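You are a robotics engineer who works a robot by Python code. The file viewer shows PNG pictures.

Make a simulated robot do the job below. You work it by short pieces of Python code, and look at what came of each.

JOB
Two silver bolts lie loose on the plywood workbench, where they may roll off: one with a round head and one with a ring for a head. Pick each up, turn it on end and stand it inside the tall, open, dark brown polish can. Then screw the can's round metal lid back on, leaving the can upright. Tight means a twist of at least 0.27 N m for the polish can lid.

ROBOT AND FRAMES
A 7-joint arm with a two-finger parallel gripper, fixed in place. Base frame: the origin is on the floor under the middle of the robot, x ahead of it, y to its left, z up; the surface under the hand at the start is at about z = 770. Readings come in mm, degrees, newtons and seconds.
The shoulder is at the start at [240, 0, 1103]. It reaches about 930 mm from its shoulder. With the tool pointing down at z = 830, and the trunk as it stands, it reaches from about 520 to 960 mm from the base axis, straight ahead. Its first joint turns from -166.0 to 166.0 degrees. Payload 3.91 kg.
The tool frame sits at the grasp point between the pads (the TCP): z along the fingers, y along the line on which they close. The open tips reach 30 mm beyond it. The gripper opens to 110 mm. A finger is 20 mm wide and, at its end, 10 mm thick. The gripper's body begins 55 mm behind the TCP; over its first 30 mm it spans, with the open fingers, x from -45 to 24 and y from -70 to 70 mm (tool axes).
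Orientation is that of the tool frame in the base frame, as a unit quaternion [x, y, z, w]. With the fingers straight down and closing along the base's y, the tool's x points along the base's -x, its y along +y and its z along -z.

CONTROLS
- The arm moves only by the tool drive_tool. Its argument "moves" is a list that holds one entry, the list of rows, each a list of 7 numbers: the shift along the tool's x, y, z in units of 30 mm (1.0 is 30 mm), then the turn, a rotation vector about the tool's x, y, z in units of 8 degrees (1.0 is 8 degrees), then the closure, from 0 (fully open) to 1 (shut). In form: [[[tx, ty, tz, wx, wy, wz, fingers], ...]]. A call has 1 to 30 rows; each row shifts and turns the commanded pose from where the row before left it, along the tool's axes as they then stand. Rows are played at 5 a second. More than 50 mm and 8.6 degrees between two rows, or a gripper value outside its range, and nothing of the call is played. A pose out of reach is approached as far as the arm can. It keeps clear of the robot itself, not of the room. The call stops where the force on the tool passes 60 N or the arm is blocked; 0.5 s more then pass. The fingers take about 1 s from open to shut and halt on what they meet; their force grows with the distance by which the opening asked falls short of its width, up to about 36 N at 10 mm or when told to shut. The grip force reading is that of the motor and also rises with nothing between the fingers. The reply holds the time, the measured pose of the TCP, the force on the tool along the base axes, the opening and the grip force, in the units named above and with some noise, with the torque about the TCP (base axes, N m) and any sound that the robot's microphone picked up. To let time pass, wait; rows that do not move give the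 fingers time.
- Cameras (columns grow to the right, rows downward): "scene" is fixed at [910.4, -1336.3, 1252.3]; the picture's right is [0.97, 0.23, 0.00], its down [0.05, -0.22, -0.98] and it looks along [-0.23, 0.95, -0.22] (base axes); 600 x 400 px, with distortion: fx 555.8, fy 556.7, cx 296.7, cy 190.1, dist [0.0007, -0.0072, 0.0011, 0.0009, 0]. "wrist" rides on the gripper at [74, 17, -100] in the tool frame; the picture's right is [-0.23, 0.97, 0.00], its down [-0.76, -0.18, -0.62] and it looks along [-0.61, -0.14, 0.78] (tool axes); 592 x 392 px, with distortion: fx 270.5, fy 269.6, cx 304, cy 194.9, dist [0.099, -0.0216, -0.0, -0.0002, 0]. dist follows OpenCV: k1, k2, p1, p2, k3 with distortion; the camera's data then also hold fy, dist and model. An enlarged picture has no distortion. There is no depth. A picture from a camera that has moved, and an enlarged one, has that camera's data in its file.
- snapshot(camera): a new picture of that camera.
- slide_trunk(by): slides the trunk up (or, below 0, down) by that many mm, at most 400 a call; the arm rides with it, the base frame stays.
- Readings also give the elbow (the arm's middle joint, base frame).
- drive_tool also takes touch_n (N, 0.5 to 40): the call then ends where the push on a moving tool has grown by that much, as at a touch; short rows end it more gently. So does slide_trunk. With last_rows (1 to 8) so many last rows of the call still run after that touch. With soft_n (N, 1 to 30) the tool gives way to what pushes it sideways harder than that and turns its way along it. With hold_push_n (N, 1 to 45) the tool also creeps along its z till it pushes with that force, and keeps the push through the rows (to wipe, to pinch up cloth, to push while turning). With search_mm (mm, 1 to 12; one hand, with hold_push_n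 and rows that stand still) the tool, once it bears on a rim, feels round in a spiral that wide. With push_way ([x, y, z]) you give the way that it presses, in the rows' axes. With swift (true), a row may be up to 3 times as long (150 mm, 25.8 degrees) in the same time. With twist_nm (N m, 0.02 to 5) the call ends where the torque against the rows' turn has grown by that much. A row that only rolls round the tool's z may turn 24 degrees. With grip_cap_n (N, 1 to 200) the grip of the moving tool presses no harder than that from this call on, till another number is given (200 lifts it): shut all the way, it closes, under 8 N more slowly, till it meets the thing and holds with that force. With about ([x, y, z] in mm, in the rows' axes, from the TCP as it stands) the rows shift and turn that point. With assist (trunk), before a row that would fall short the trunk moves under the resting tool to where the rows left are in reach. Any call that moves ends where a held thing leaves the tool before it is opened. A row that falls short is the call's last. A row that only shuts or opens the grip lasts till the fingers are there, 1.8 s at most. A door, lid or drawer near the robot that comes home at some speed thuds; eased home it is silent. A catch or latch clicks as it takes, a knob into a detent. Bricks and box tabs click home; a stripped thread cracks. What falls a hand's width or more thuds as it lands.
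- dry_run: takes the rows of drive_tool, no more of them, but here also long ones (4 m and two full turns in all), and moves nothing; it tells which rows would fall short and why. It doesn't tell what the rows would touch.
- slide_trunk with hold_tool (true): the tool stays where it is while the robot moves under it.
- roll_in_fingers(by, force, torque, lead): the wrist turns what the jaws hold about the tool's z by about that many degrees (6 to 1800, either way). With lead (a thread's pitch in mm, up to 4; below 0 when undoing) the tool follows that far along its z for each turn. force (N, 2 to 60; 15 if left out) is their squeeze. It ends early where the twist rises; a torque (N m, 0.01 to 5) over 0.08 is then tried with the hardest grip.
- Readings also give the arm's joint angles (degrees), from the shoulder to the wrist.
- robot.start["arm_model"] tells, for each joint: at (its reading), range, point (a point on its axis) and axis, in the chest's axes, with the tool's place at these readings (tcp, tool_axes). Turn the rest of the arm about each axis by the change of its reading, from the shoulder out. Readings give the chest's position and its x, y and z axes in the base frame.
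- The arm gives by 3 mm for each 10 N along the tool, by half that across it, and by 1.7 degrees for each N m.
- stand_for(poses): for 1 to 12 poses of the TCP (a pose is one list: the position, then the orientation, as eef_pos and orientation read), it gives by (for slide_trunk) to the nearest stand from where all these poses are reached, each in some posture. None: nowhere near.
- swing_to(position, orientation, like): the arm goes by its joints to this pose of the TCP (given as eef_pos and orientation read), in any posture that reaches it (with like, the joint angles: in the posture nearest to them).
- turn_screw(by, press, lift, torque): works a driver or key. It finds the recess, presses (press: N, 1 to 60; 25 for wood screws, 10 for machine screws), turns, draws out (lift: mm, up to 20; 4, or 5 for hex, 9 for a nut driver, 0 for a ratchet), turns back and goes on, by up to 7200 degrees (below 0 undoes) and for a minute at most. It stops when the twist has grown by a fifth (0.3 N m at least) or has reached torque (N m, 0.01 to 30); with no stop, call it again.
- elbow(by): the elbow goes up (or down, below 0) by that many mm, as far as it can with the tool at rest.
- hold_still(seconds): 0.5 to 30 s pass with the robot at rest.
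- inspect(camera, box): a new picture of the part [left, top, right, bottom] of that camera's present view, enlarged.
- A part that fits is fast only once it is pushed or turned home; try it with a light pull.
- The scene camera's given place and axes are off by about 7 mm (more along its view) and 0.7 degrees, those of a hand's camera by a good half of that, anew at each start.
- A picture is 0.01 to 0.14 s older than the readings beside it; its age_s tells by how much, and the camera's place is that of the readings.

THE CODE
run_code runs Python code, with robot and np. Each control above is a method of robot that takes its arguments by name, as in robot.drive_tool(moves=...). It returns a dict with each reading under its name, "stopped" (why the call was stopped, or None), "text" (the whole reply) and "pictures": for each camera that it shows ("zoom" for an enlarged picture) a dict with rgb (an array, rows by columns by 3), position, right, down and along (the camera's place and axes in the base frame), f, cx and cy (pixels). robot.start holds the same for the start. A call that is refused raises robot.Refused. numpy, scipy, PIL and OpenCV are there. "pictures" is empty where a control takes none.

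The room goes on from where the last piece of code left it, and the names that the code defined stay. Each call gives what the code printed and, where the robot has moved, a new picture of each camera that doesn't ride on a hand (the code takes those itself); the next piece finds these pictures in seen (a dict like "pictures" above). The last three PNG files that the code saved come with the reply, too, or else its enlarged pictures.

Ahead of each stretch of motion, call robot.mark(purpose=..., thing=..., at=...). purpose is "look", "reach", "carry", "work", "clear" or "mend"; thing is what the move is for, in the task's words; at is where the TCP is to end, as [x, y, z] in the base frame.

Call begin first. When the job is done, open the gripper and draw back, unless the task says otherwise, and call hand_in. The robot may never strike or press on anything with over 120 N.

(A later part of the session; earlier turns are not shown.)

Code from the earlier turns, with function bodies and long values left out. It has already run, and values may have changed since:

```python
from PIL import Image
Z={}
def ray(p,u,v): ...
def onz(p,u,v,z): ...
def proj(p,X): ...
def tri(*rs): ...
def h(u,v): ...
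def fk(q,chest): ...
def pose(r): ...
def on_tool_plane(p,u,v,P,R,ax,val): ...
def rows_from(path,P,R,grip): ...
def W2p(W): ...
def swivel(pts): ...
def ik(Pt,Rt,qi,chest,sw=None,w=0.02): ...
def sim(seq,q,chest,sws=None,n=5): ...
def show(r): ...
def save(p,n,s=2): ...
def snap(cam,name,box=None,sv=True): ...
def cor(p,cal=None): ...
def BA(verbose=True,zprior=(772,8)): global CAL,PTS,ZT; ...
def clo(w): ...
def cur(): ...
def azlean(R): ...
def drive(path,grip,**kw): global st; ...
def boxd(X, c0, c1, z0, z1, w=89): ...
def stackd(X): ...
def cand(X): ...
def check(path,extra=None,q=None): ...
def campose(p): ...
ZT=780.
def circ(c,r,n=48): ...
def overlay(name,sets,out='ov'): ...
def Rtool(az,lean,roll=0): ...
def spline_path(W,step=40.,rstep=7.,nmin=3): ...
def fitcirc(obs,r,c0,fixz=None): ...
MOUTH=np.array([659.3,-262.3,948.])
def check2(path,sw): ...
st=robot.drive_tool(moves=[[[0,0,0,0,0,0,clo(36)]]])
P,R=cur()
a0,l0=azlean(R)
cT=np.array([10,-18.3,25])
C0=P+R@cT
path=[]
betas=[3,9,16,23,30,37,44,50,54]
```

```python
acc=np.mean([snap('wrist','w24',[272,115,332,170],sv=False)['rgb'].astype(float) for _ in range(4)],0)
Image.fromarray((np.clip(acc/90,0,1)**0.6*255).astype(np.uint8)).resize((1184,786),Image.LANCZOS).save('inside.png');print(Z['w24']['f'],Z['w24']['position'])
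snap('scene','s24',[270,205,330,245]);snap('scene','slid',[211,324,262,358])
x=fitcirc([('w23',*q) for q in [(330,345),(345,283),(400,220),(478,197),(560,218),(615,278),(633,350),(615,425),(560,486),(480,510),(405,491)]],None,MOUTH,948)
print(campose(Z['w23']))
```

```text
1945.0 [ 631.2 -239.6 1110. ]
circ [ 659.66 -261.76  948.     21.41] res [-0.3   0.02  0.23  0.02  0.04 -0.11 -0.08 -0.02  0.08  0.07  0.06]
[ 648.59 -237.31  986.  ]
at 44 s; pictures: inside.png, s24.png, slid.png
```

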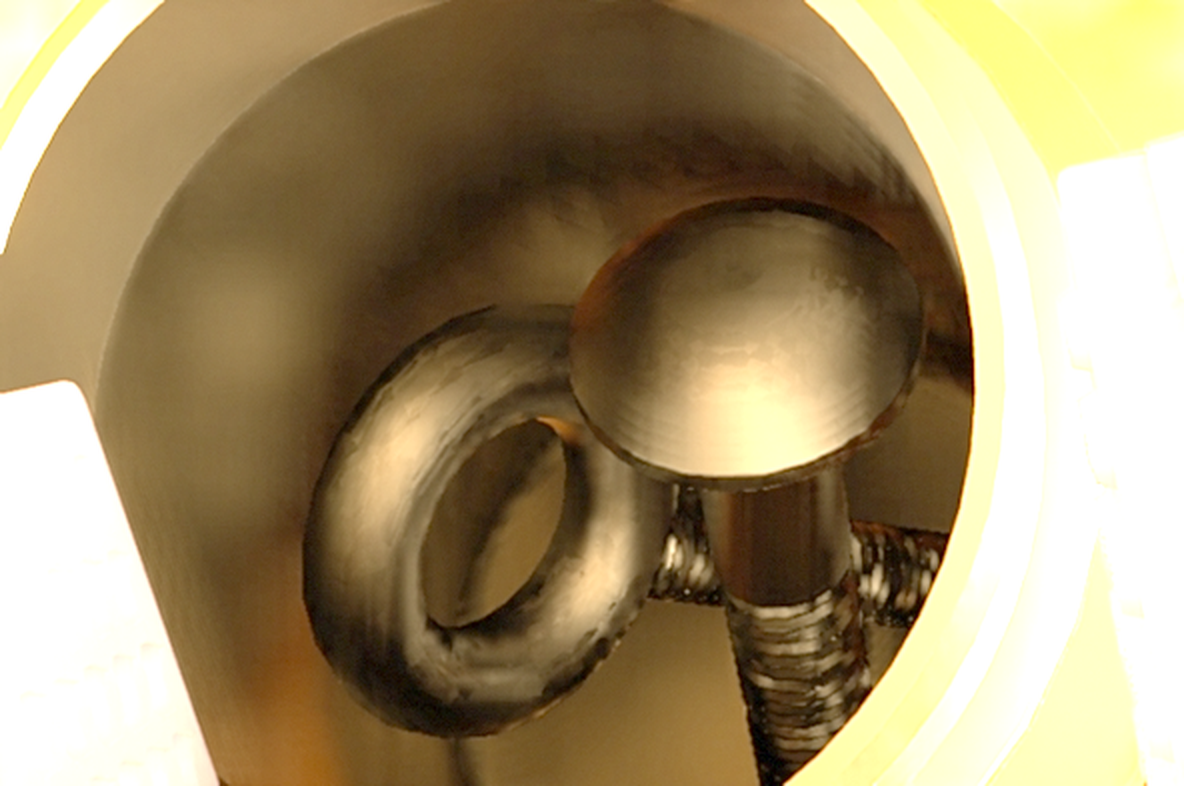

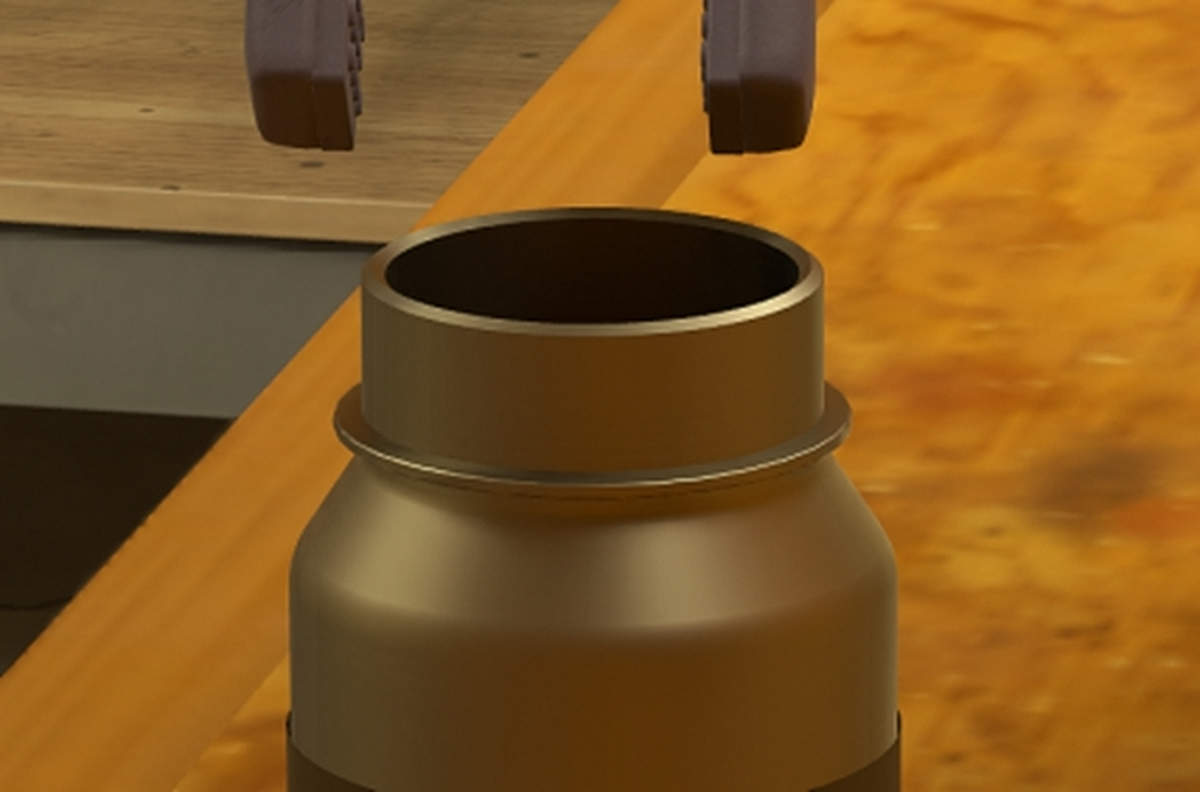

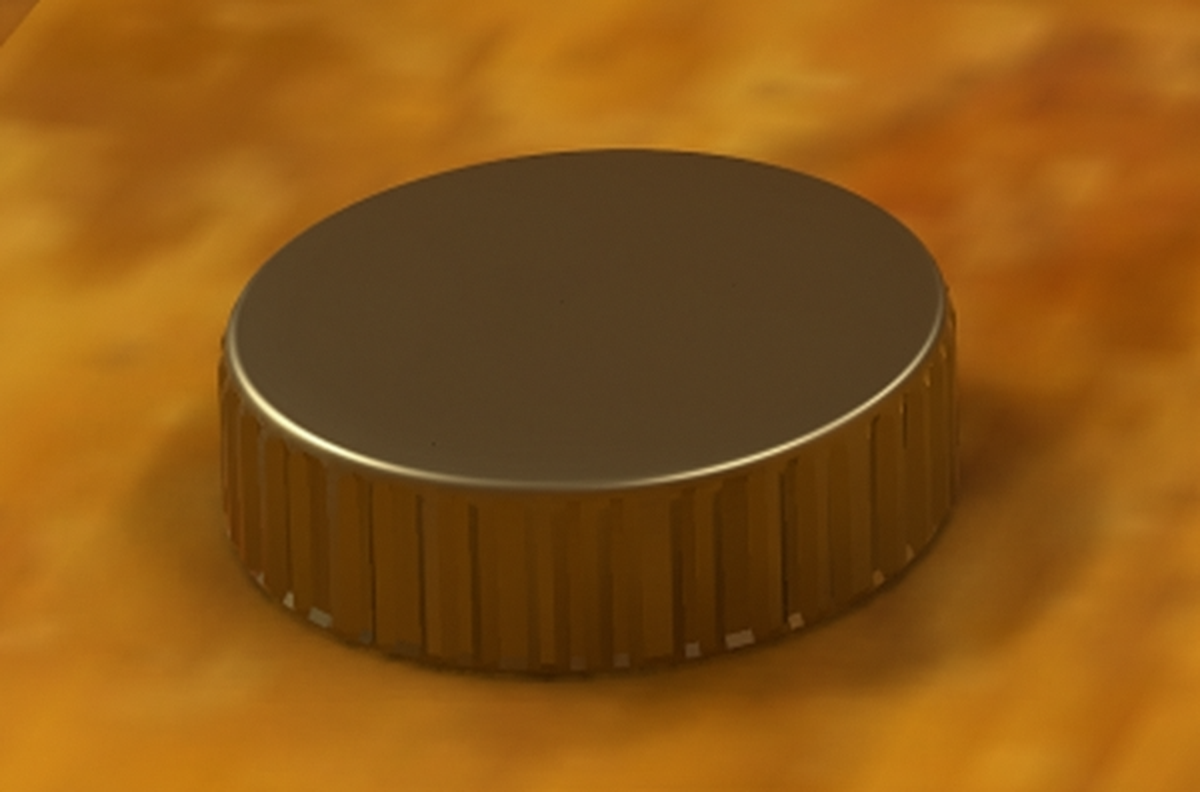

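```python
L,e=tri(ray(cor(Z['slid']),*h(588,314)),ray(cor(Z['w21']),*h(1037,266)),ray(cor(Z['w11z']),*h(928,506)),ray(cor(Z['w19']),*h(1055,497)));print(L,e)
c=cor(Z['slid']);dep=(L-c['position'])@c['along'];print('dia',741/2/c['f']*dep)
x=fitcirc([('slid',*q) for q in [(228,540),(290,612),(400,657),(540,675),(690,662),(830,617),(920,562),(955,500)]],None,[595,-505,780],780)
print('mouth by scene',onz(cor(Z['s24']),*h(592.5,271),948.2))
print('scene pads',(proj(cor(Z['s24']),[cur()[0]+cur()[1]@np.array(q) for q in [(-10,18.3,30),(-10,-18.3,30)]])+.5)*2-.5,'seen (355,150),(710,154)')
MOUTH=np.array([659.8,-262.0,948.]);PTS['mouth']=MOUTH.copy()
P,R=cur();a0,l0=azlean(R)
azl=78;Rl=Rtool(azl,0);Pl=np.array([L[0],L[1],ZT+30+3])
path=spline_path([[*P,a0,l0],[640,-285,1000,96,-28],[615,-410,960,86,-10],[L[0]+1,L[1]+5,870,azl+1,-1],[*(Pl+[0,0,30]),azl,0]],step=38,rstep=7)
q=check(path+[(Pl,Rl)])
p2=spline_path([[*Pl,azl,0],[605,-470,900,azl,0],[640,-340,1000,azl,0],[*MOUTH[:2],995,azl,0]]);check(p2,q=q)
print(robot.dry_run(moves=[rows_from(path+[(Pl,Rl)]+p2,P,R,.3)])['text'])
```

```text
[ 600.58 -500.05  795.04] [1.13, 1.98, 0.86, 0.9]
dia 55.50316958740796
circ [ 599.06 -499.    780.     27.48] res [ 0.08 -0.07 -0.07  0.08  0.04 -0.15  0.24 -0.13]
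mouth by scene [ 659.94 -260.35  948.2 ]
scene pads [[356.34 166.04]
 [701.75 169.78]] seen (355,150),(710,154)
[ 647 -249  991] [ 99 -34] q [ -41  123  100  121 -125  -32 -165] e0.0 hand-stack 109 arm-stack 131 hand-can 12 arm-can 99 low 180
[ 642 -273  999] [ 97 -30] q [ -35  124   99  118 -125  -38 -167] e0.0 hand-stack 138 arm-stack 160 hand-can 20 arm-can 103 low 188
[ 635 -309  998] [ 94 -24] q [ -26  124  101  113 -124  -45 -169] e0.0 hand-stack 175 arm-stack 198 hand-can 31 arm-can 104 low 186
[ 628 -345  989] [ 91 -19] q [ -17  124  104  107 -124  -50 -170] e0.0 hand-stack 210 arm-stack 230 hand-can 58 arm-can 102 low 177
[ 621 -379  975] [ 88 -14] q [  -8  122  107  102 -123  -55 -171] e0.0 hand-stack 244 arm-stack 250 hand-can 84 arm-can 106 low 164
[ 615 -412  959] [ 86 -10] q [   1  120  111   95 -122  -60 -170] e0.0 hand-stack 277 arm-stack 255 hand-can 99 arm-can 117 low 147
[ 610 -443  938] [83 -6] q [   8  117  114   89 -120  -63 -169] e0.0 hand-stack 305 arm-stack 253 hand-can 120 arm-can 131 low 127
[ 606 -470  912] [81 -4] q [  15  113  116   83 -119  -65 -168] e0.0 hand-stack 329 arm-stack 248 hand-can 139 arm-can 146 low 101
[ 602 -491  881] [80 -2] q [  20  109  119   77 -117  -67 -166] e0.0 hand-stack 346 arm-stack 241 hand-can 158 arm-can 152 low 71
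[ 601 -498  856] [78  0] q [  22  107  120   75 -116  -67 -166] e0.0 hand-stack 351 arm-stack 234 hand-can 166 arm-can 139 low 46
[ 601 -500  843] [78  0] q [  23  105  121   74 -115  -66 -165] e0.0 hand-stack 352 arm-stack 230 hand-can 168 arm-can 131 low 33
[ 601 -500  813] [78  0] q [  24  103  123   73 -114  -64 -165] e0.0 hand-stack 350 arm-stack 219 hand-can 168 arm-can 111 low 3
[ 601 -498  826] [78  0] q [  23  104  122   74 -115  -65 -165] e0.0 hand-stack 348 arm-stack 223 hand-can 166 arm-can 119 low 16
[ 602 -491  852] [78  0] q [  22  107  121   76 -116  -66 -165] e0.0 hand-stack 344 arm-stack 232 hand-can 159 arm-can 135 low 42
[ 604 -477  887] [78  0] q [  19  111  119   79 -118  -68 -165] e0.0 hand-stack 338 arm-stack 243 hand-can 146 arm-can 150 low 77
[ 608 -457  920] [78  0] q [  15  114  117   83 -119  -69 -164] e0.0 hand-stack 327 arm-stack 254 hand-can 133 arm-can 145 low 110
[ 614 -433  948] [78  0] q [  10  118  114   86 -121  -71 -163] e0.0 hand-stack 312 arm-stack 264 hand-can 121 arm-can 139 low 138
[ 622 -405  973] [78  0] q [   5  121  112   89 -123  -72 -161] e0.0 hand-stack 293 arm-stack 271 hand-can 107 arm-can 136 low 163
[ 631 -373  992] [78  0] q [   0  123  110   93 -124  -72 -159] e0.0 hand-stack 270 arm-stack 275 hand-can 80 arm-can 133 low 182
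[ 641 -338 1000] [78  0] q [  -6  124  107   96 -124  -72 -157] e0.0 hand-stack 241 arm-stack 260 hand-can 49 arm-can 125 low 190
[ 650 -301  999] [78  0] q [ -13  124  105  100 -123  -72 -155] e0.0 hand-stack 205 arm-stack 230 hand-can 22 arm-can 117 low 189
[ 657 -275  997] [78  0] q [ -17  124  104  102 -122  -72 -153] e0.0 hand-stack 180 arm-stack 207 hand-can 19 arm-can 114 low 187
[ 660 -262  995] [78  0] q [ -19  124  104  103 -122  -71 -153] e0.0 hand-stack 167 arm-stack 195 hand-can 17 arm-can 112 low 185
every row is in reach
at 44 s; pictures: scene
```

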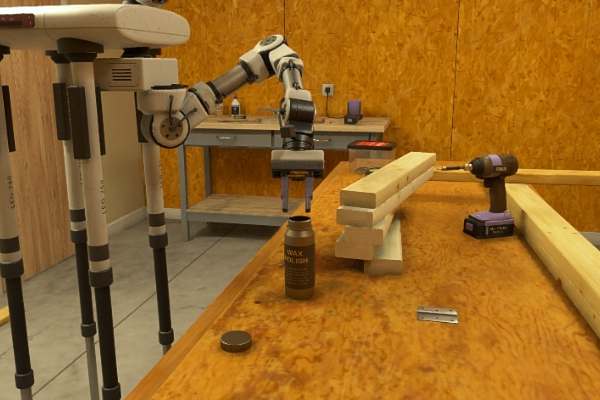

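```python
azl=70;Rl=Rtool(azl,0);Pl=np.array([600.3,-499.8,ZT+30+3])
path=spline_path([[*P,a0,l0],[640,-285,1002,94,-28],[615,-410,960,79,-10],[Pl[0]+1,Pl[1]+5,870,azl+1,-1],[*(Pl+[0,0,28]),azl,0]],step=38,rstep=7)
d=robot.dry_run(moves=[rows_from(path+[(Pl,Rl)],P,R,.3)])['text'];print(d);assert d=='every row is in reach'
robot.mark(purpose='reach',thing='lid of the polish can',at=Pl.tolist())
n=len(path);g=clo(36)+(clo(72)-clo(36))*np.clip((np.arange(n)-1)/5,0,1)
drive(path,g,grip_cap_n=200)
snap('wrist','w25',[180,45,430,225]);snap('scene','s25',[190,295,285,360]);overlay('w25',[circ([*Pl[:2],795],27.3),circ([*Pl[:2],780],27.5)]);print(campose(Z['w25']))
```

```text
every row is in reach
{'stopped': None, 't': 46.3, 'eef_pos': [600.3, -499.6, 841.1], 'orientation': [-0.572, 0.82, -0.001, 0.0], 'force': [1.1, 0.0, 0.1], 'wrist_torque': [0.02, 0.01, -0.03], 'grip_width': 72.5, 'grasp_force': 0.0, 'joint angles': [20.8, 100.6, 114.0, 73.7, -107.7, -70.6, -159.1], 'elbow': [564.8, -159.5, 1157.9], 'chest position': [140.6, -0.4, 1102.2]}
["joints allow a turn about the tool's z of: [330.0, -10.0]"]
err [0.  0.2 0.1] [-0.09 -0.07 -0.2 ]
[ 601.96 -499.24  840.85]
at 46 s; pictures: scene, w25.png, s25.png, ov.png
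```

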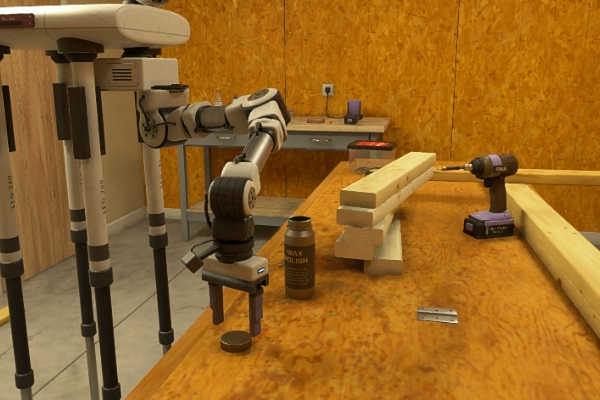

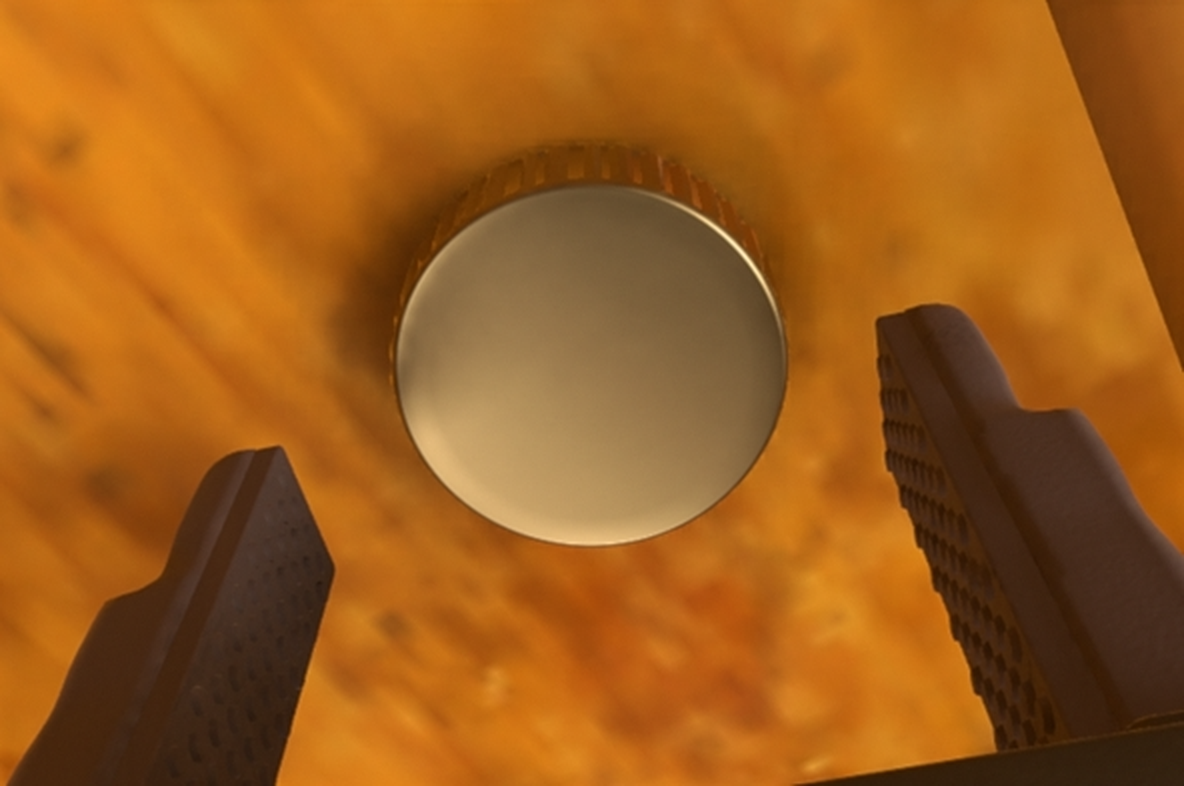

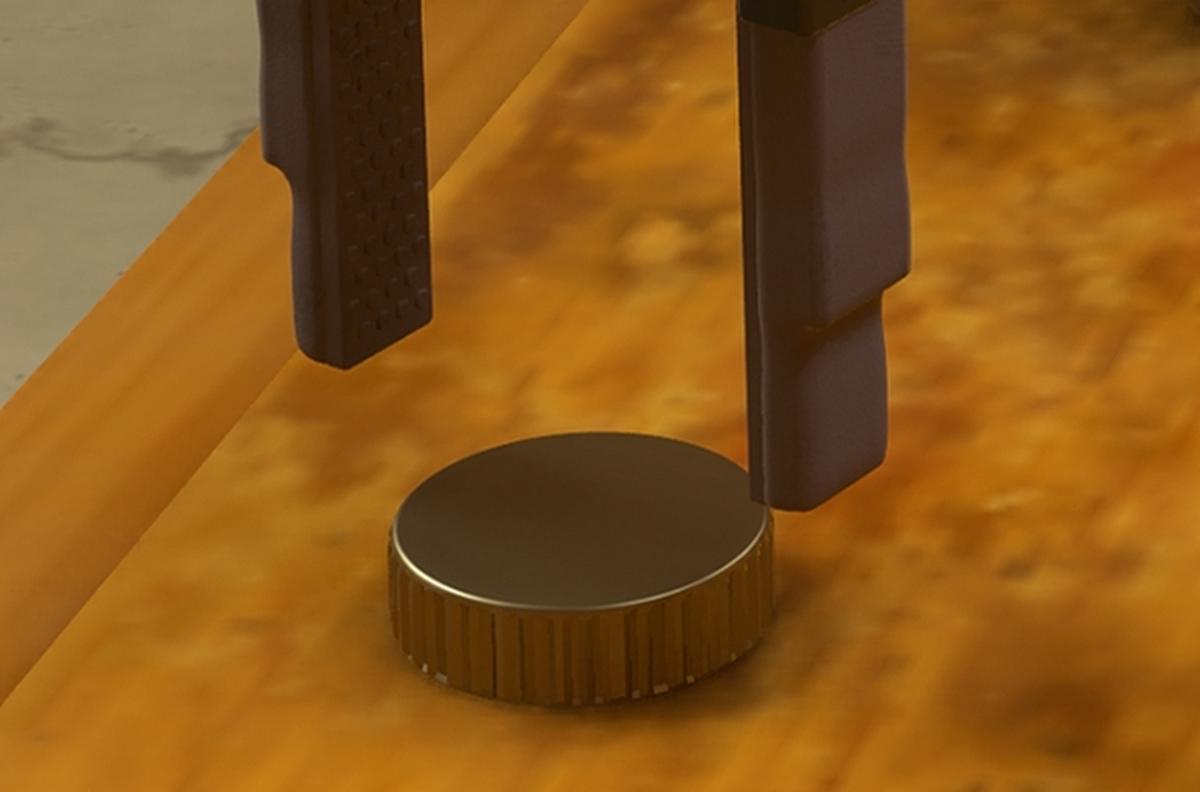

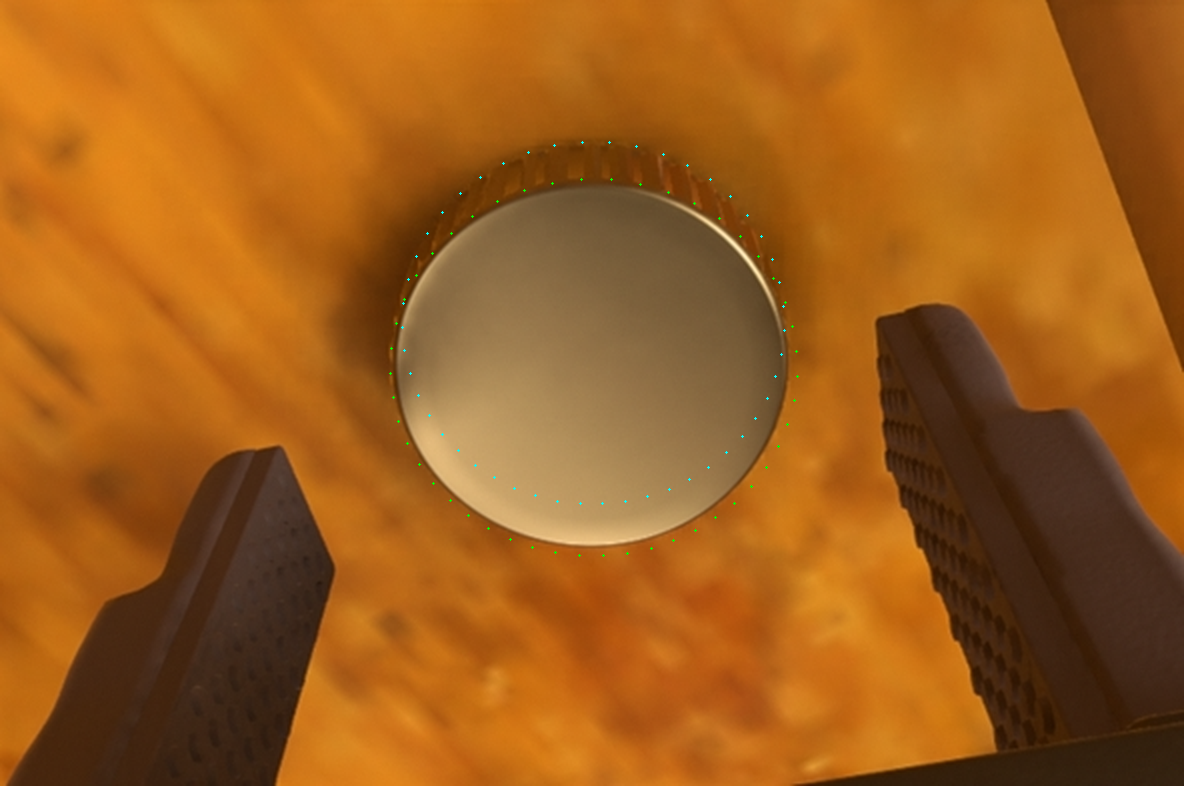

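```python
P,R=cur();Pc=campose(Z['w25']);c=cor(Z['w25'])
x=fitcirc([('w25',*q) for q in [(396,365),(420,275),(490,210),(592,182),(700,209),(765,275),(789,360),(762,452),(690,521),(590,547),(490,520),(420,450)]],None,[600,-500,794.5],794.5)
lt=R.T@(np.array([x[0],x[1],794.5])-Pc);print('lid in tool',lt)
cs=np.array([on_tool_plane(c,*h(*q),Pc,R,2,30) for q in [(281,446),(336,570),(876,319),(886,460)]]);print(cs,cs.mean(0))
dx,dy=lt[:2]-0.5*cs.mean(0)[:2];dz=P[2]-813.3
fr=np.diff([0,.15,.45,.75,.93,1])
rows=[[dx*f/30,dy*f/30,dz*f/30,0,0,0,clo(w)] for f,w in zip(fr,[72,72,68,64,64])]+[[0,0,0,0,0,0,1]]
st=robot.drive_tool(moves=[rows]);show(st)
snap('wrist','w26',[180,70,430,250]);snap('scene','s26',[200,315,275,365]);print(campose(Z['w26']))
```

```text
circ [ 600.19 -500.25  794.5    26.4 ] res [-0.01  0.09 -0.18 -0.07  0.21  0.09  0.03 -0.25 -0.09  0.2   0.09 -0.11]
lid in tool [ 1.5   1.39 46.35]
[[  9.56 -36.67  30.  ]
 [ -9.7  -36.59  30.  ]
 [  9.49  37.    30.  ]
 [ -9.52  36.73  30.  ]] [-0.04  0.12 30.  ]
{'stopped': None, 't': 48.7, 'eef_pos': [598.5, -501.1, 813.3], 'orientation': [-0.572, 0.82, -0.001, 0.001], 'force': [-0.4, -0.5, 0.6], 'wrist_torque': [0.01, -0.01, 0.01], 'grip_width': 52.7, 'grasp_force': 36.0, 'joint angles': [21.4, 97.8, 114.8, 72.8, -105.5, -69.1, -159.5], 'elbow': [562.5, -160.6, 1139.1], 'chest position': [140.5, -0.4, 1101.9]}
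["joints allow a turn about the tool's z of: [330.0, -10.0]"]
[ 600.12 -500.13  812.39]
at 49 s; pictures: scene, w26.png, s26.png
```

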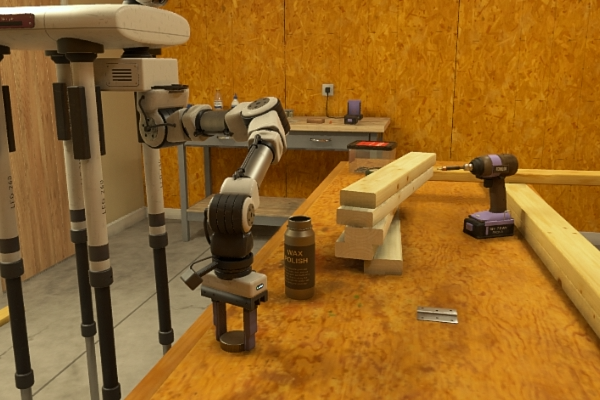

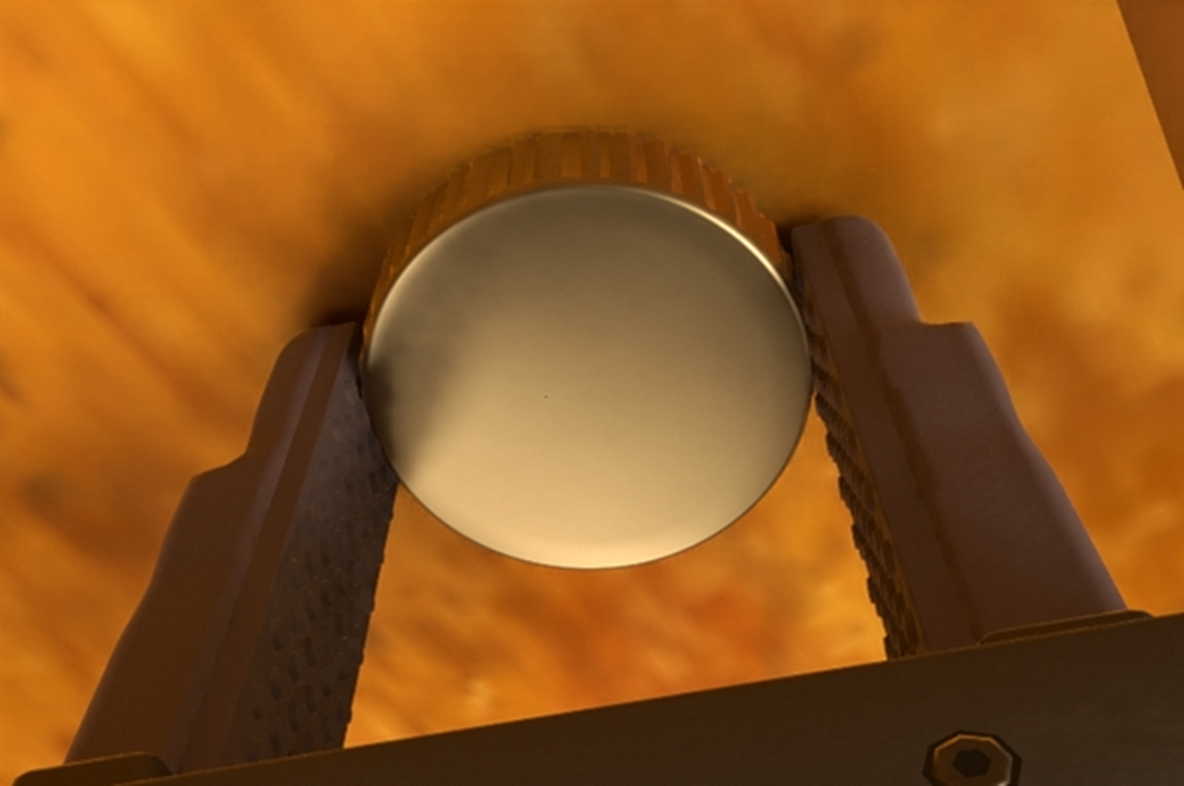

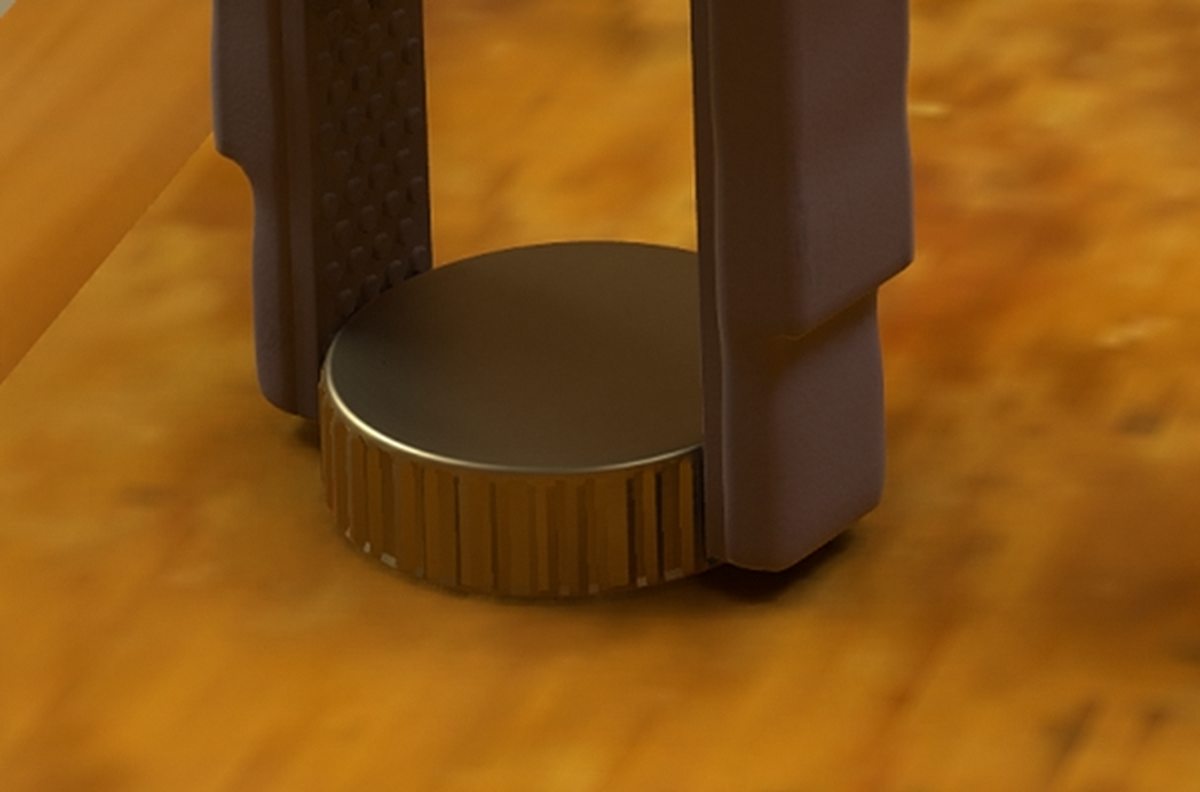

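```python
P,R=cur();Pc=campose(Z['w26'])
x=fitcirc([('w26',*q) for q in [(367,375),(395,285),(470,215),(590,183),(705,210),(785,285),(812,375),(780,472),(700,543),(590,571),(480,546),(400,481)]],None,[600,-500,794.5],794.5)
lt=R.T@(np.array([x[0],x[1],794.5])-Pc);print('lid in tool',lt)
azc=84;Rc=Rtool(azc,0);Pk=np.array([*MOUTH[:2],998.])
path=spline_path([[*P,azl,0],[600,-492,860,azl,0],[613,-430,960,74,0],[640,-335,1010,80,0],[657,-272,1007,azc-.5,0],[*Pk,azc,0]],step=38)
check(path,[[27*np.cos(a),27*np.sin(a),33] for a in np.arange(0,6.28,.5)])
d=robot.dry_run(moves=[rows_from(path+[(Pk-[0,0,30],Rc)]+[(Pk-[0,0,30],Rtool(azc-a,0)) for a in (80,160,240,320)],P,R,1)])['text'];print(d);assert d=='every row is in reach'
robot.mark(purpose='carry',thing='lid of the polish can',at=[*map(float,MOUTH[:2]),972.])
drive(path,1)
snap('wrist','w27',[180,45,430,225]);snap('scene','s27',[262,188,337,238]);overlay('w27',[circ(MOUTH,21.35),circ(MOUTH,23.9),circ(MOUTH-[0,0,15],26.8)]);print(campose(Z['w27']))
```

```text
circ [ 600.01 -499.63  794.5    26.26] res [-0.15 -0.22 -0.12  0.14  0.26  0.04  0.03 -0.33 -0.15  0.24  0.14  0.13]
lid in tool [-0.42  0.33 17.89]
[ 599 -500  826] [70  0] q [  21   99  114   74 -106  -70 -160] e0.0 hand-stack 351 arm-stack 195 hand-can 169 arm-can 106 low 13
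[ 600 -495  850] [70  0] q [  20  101  113   75 -107  -72 -160] e0.0 hand-stack 348 arm-stack 202 hand-can 164 arm-can 120 low 37
[ 602 -483  884] [70  0] q [  17  105  111   78 -109  -73 -160] e0.0 hand-stack 343 arm-stack 212 hand-can 152 arm-can 141 low 71
[ 605 -467  915] [71  0] q [  14  108  109   81 -111  -75 -161] e0.0 hand-stack 336 arm-stack 223 hand-can 141 arm-can 152 low 102
[ 609 -446  944] [73  0] q [  10  111  107   85 -113  -76 -162] e0.0 hand-stack 318 arm-stack 234 hand-can 132 arm-can 148 low 131
[ 615 -421  968] [75  0] q [   6  114  105   88 -115  -77 -162] e0.0 hand-stack 299 arm-stack 243 hand-can 106 arm-can 144 low 155
[ 623 -393  989] [76  0] q [   1  116  103   91 -116  -78 -162] e0.0 hand-stack 278 arm-stack 251 hand-can 82 arm-can 141 low 176
[ 632 -362 1005] [78  0] q [  -4  118  101   94 -118  -79 -162] e0.0 hand-stack 254 arm-stack 257 hand-can 59 arm-can 139 low 192
[ 642 -329 1010] [80  0] q [ -10  119  100   97 -118  -78 -162] e0.0 hand-stack 223 arm-stack 255 hand-can 35 arm-can 133 low 197
[ 651 -294 1009] [82  0] q [ -15  120   99  100 -119  -77 -161] e0.0 hand-stack 188 arm-stack 231 hand-can 28 arm-can 126 low 196
[ 657 -271 1007] [84  0] q [ -19  120   99  102 -118  -77 -161] e0.0 hand-stack 163 arm-stack 209 hand-can 26 arm-can 124 low 194
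[ 660 -262  998] [84  0] q [ -20  120   99  103 -118  -76 -161] e0.0 hand-stack 153 arm-stack 197 hand-can 17 arm-can 115 low 185
every row is in reach
{'stopped': None, 't': 51.5, 'eef_pos': [660.3, -260.2, 1000.0], 'orientation': [-0.669, 0.743, 0.002, 0.0], 'force': [-1.0, -0.4, 0.5], 'wrist_torque': [0.0, -0.01, 0.02], 'grip_width': 52.7, 'grasp_force': 36.0, 'joint angles': [-20.9, 109.9, 90.9, 102.5, -109.3, -85.1, -164.6], 'elbow': [569.5, 86.6, 1224.0], 'chest position': [140.4, -0.4, 1102.0]}
["joints allow a turn about the tool's z of: [340.0, -10.0]"]
err [0.5 1.8 2. ] [ 0.17  0.15 -0.  ]
[ 661.18 -261.37 1000.24]
at 52 s; pictures: scene, w27.png, s27.png, ov.png
```

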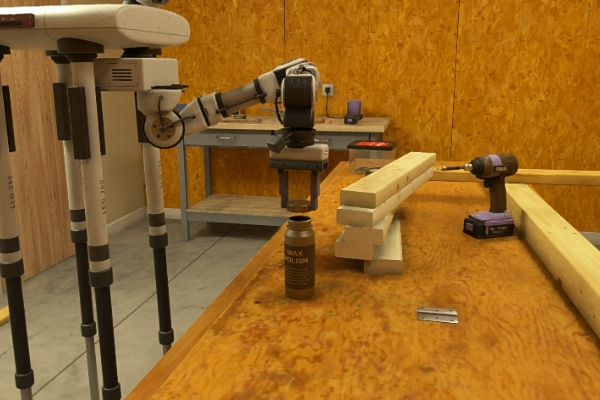

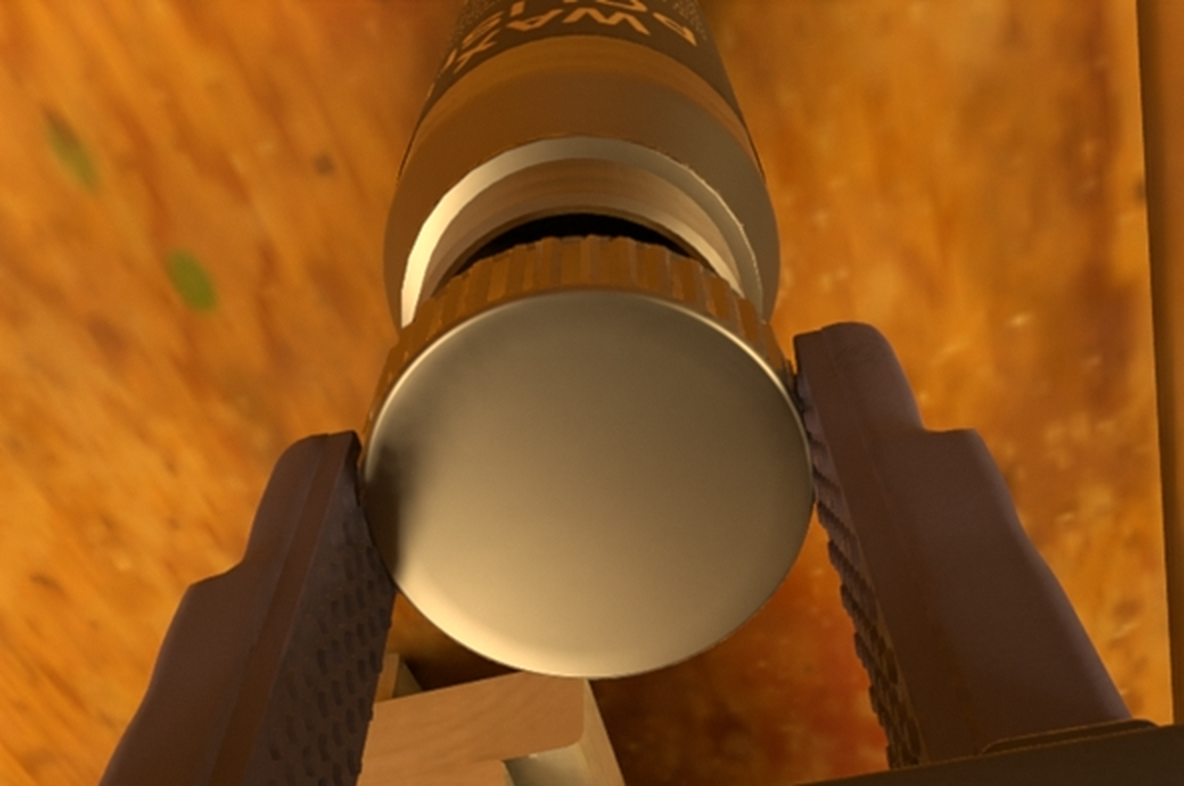

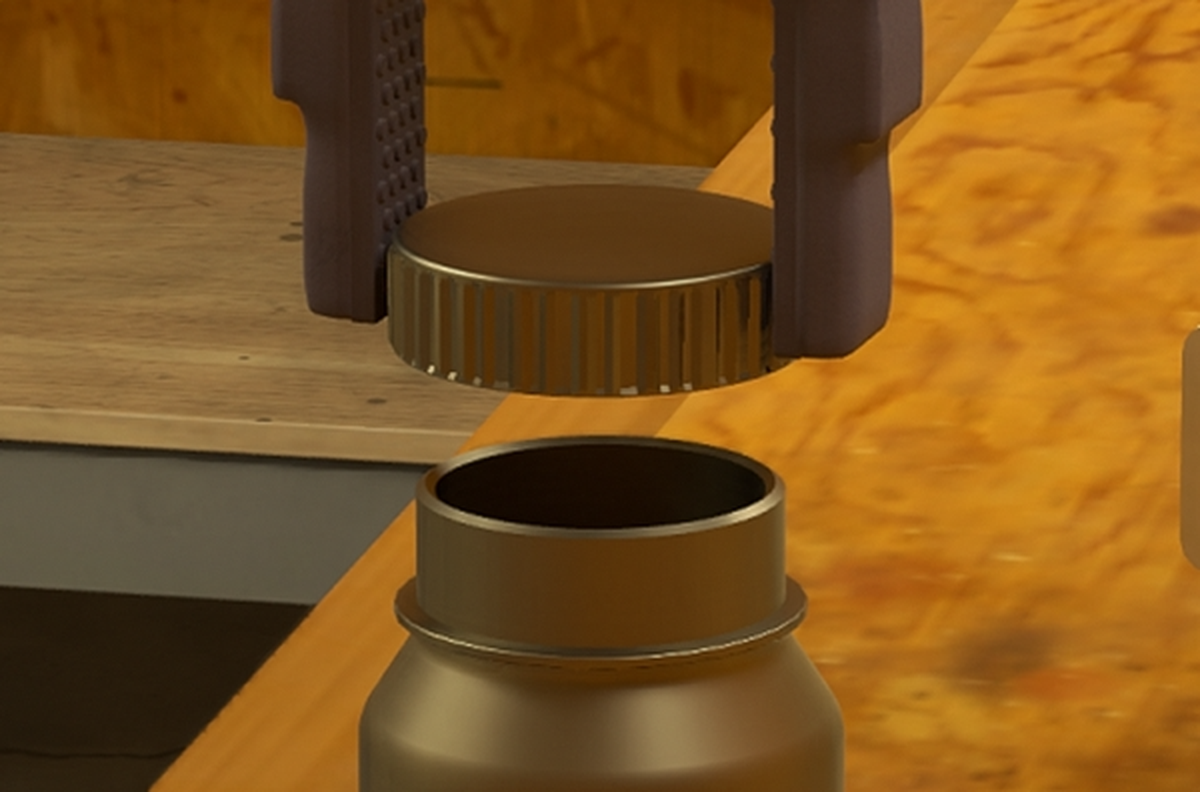

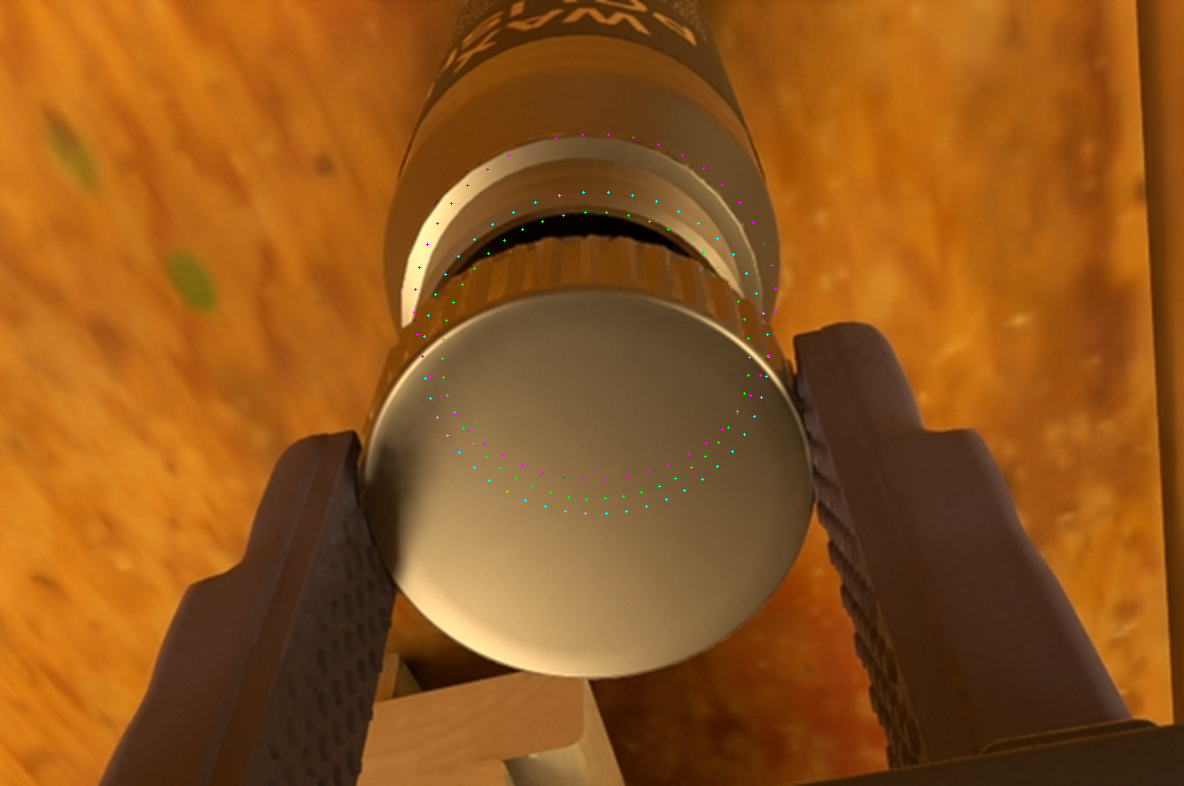

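```python
P,R=cur();Pc=campose(Z['w27']);cw=cor(Z['w27']);cs_=cor(Z['s27'])
col=[(401,315),(403,280),(420,225),(467,177),(520,147),(580,136),(650,150),(700,180),(743,226),(760,275),(763,310)]
xc=fitcirc([('w27',*q) for q in col],None,[660,-262,933],933)
xi=fitcirc([('w27',*q) for q in [(452,274),(478,249),(520,224),(580,213),(640,223),(690,253)]],21.4,MOUTH,948)
lidp=[(367,482),(395,392),(470,322),(590,290),(705,317),(785,392),(812,482),(780,579),(700,650),(590,678),(480,653),(400,588)]
xl=fitcirc([('w27',*q) for q in lidp],None,[660,-262,Pc[2]-18],Pc[2]-18)
def rto(c,X): d=X-c['position'];return c['position'],d/np.linalg.norm(d)
Lc=tri(rto(cw,xl[:3]),ray(cs_,*h(596,234)));Mc=tri(rto(cw,xi[:3]),ray(cs_,*h(601,485.5)));Cc=tri(rto(cw,xc[:3]),ray(cs_,*h(601,599)))
print(Lc,Mc,Cc);print('in tool',R.T@(Lc[0]-Pc),R.T@(Mc[0]-Pc),R.T@(Cc[0]-Pc))
```

```text
circ [ 661.82 -262.08  933.     27.02] res [-0.12 -0.04  0.37 -0.19 -0.04  0.06 -0.08 -0.16  0.27  0.02 -0.1 ]
circ [ 661.72 -262.59  948.     20.  ] res [ 0.19 -0.06 -0.06 -0.13  0.01  0.13]
circ [ 661.2  -260.87  982.24   26.1 ] res [-0.16 -0.2  -0.09  0.15  0.24  0.01  0.01 -0.31 -0.12  0.25  0.12  0.1 ]
(array([ 660.36, -261.53,  982.7 ]), [0.79, 0.79]) (array([ 661.05, -263.33,  949.21]), [0.49, 0.49]) (array([ 661.05, -262.62,  933.65]), [0.69, 0.69])
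in tool [ 0.29  0.75 17.54] [ 2.09 -0.24 51.02] [ 1.43 -0.21 66.59]
at 52 s; pictures: none, as the robot has not moved
```

```python
rows=[[.7/30,-.4/30,4/30,0,0,0,1],[.7/30,-.35/30,5/30,0,0,0,1],[0,0,4.5/30,0,0,0,1],[0,0,3/30,0,0,0,1]]+[[0,0,1.3/30,0,0,0,1]]*13
st=robot.drive_tool(moves=[rows],touch_n=4);show(st)
snap('wrist','w28',[180,45,430,225]);snap('scene','s28',[262,195,337,245]);print(campose(Z['w28']))
```

```text
{'stopped': "stopped in row 8: the force on the tool changed by as much as was asked; the commanded pose now lies on the row's line, as far along as the tool got", 't': 53.7, 'eef_pos': [661.1, -263.9, 980.1], 'orientation': [-0.668, 0.744, 0.002, 0.0], 'force': [-0.4, -1.1, 0.7], 'wrist_torque': [0.0, 0.01, 0.01], 'grip_width': 52.7, 'grasp_force': 35.6, 'joint angles': [-20.3, 108.3, 92.4, 102.9, -107.4, -83.9, -165.2], 'elbow': [571.8, 84.9, 1213.2], 'chest position': [140.4, -0.4, 1101.9]}
["joints allow a turn about the tool's z of: [340.0, -10.0]", "stopped in row 8: the force on the tool changed by as much as was asked; the commanded pose now lies on the row's line, as far along as the tool got"]
[ 662.08 -263.85  981.94]
at 54 s; pictures: scene, w28.png, s28.png
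```

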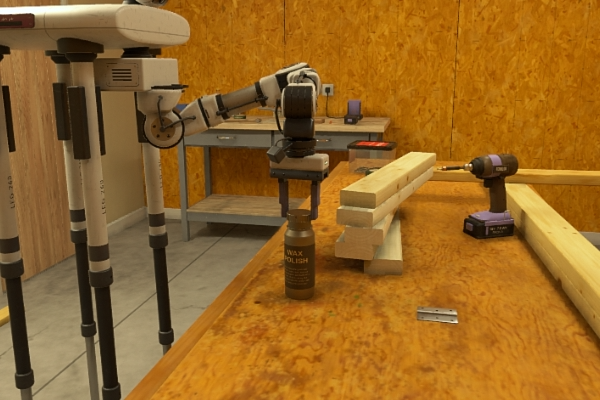

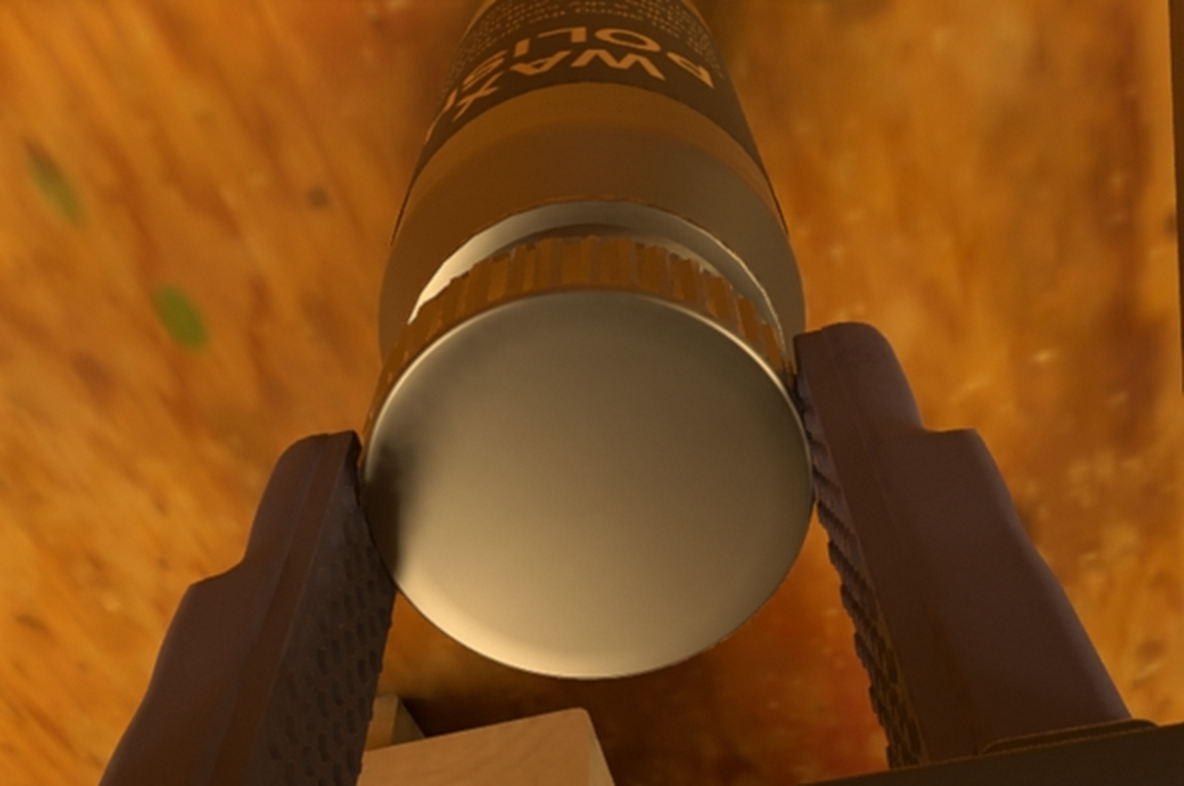

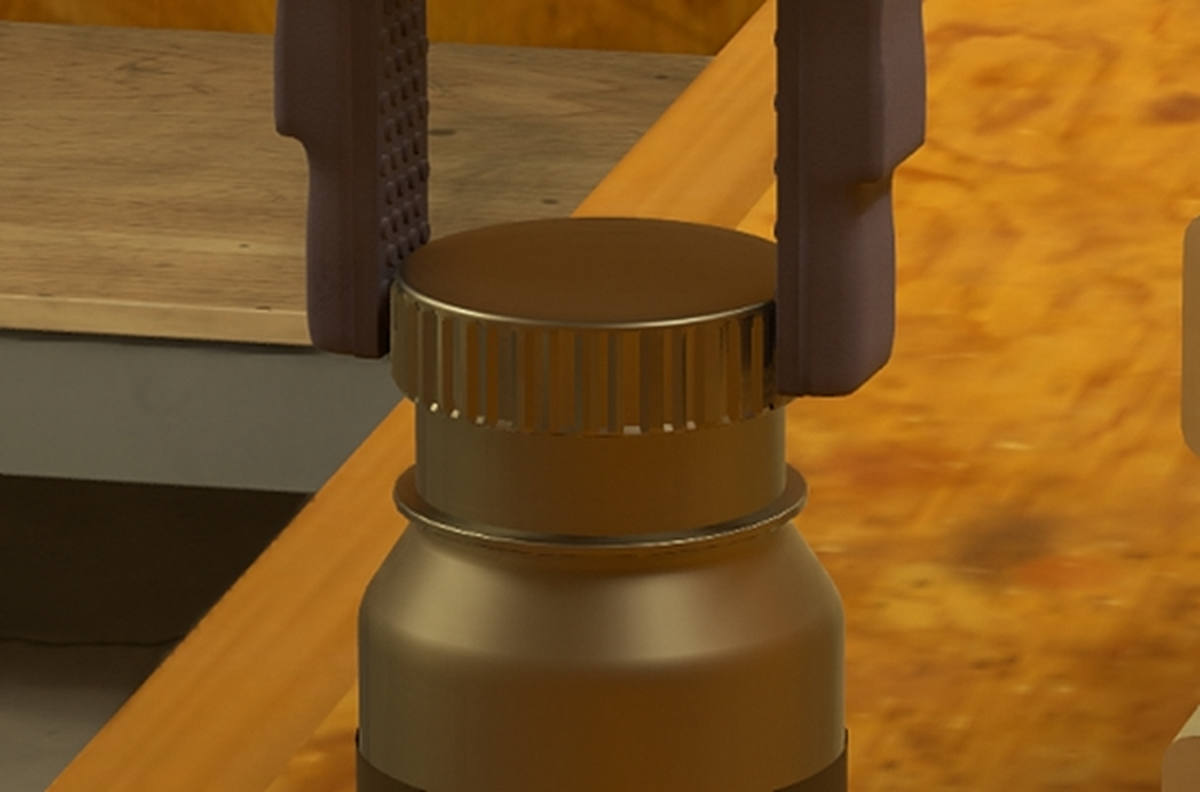

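```python
P,R=cur();Pc=campose(Z['w28']);cw=cor(Z['w28']);cs_=cor(Z['s28'])
col=[(409,321),(425,286),(445,262),(480,232),(535,207),(590,200),(660,209),(710,233),(745,266),(772,305),(782,350)]
zc=Pc[2]-47
xc=fitcirc([('w28',*q) for q in col],None,[660,-262,zc],zc)
xl=fitcirc([('w28',*q) for q in lidp],None,[660,-262,Pc[2]-18],Pc[2]-18)
Lc=tri(rto(cw,xl[:3]),ray(cs_,*h(599,270)));Cc=tri(rto(cw,xc[:3]),ray(cs_,*h(600.5,487)))
print(Lc,Cc);print('in tool',R.T@(Lc[0]-Pc),R.T@(Cc[0]-Pc),R.T@(xl[:3]-Pc),R.T@(xc[:3]-Pc))
snap('wrist','w29',[250,80,360,140]);snap('scene','s29',[278,205,321,233]);
```

```text
circ [ 661.25 -262.7   934.94   26.3 ] res [-0.01  0.13 -0.03 -0.01 -0.05 -0.2   0.03  0.15  0.02  0.22 -0.25]
circ [ 661.81 -262.91  963.94   26.14] res [-0.17 -0.19 -0.07  0.17  0.24 -0.01 -0.   -0.31 -0.1   0.26  0.11  0.08]
(array([ 661.09, -263.04,  963.42]), [0.86, 0.86]) (array([ 660.84, -262.4 ,  933.76]), [0.62, 0.62])
in tool [-0.65  1.01 18.53] [-1.18  1.24 48.19] [-0.85  0.31 18.  ] [-0.93  0.8  47.01]
at 54 s; pictures: w29.png, s29.png
```

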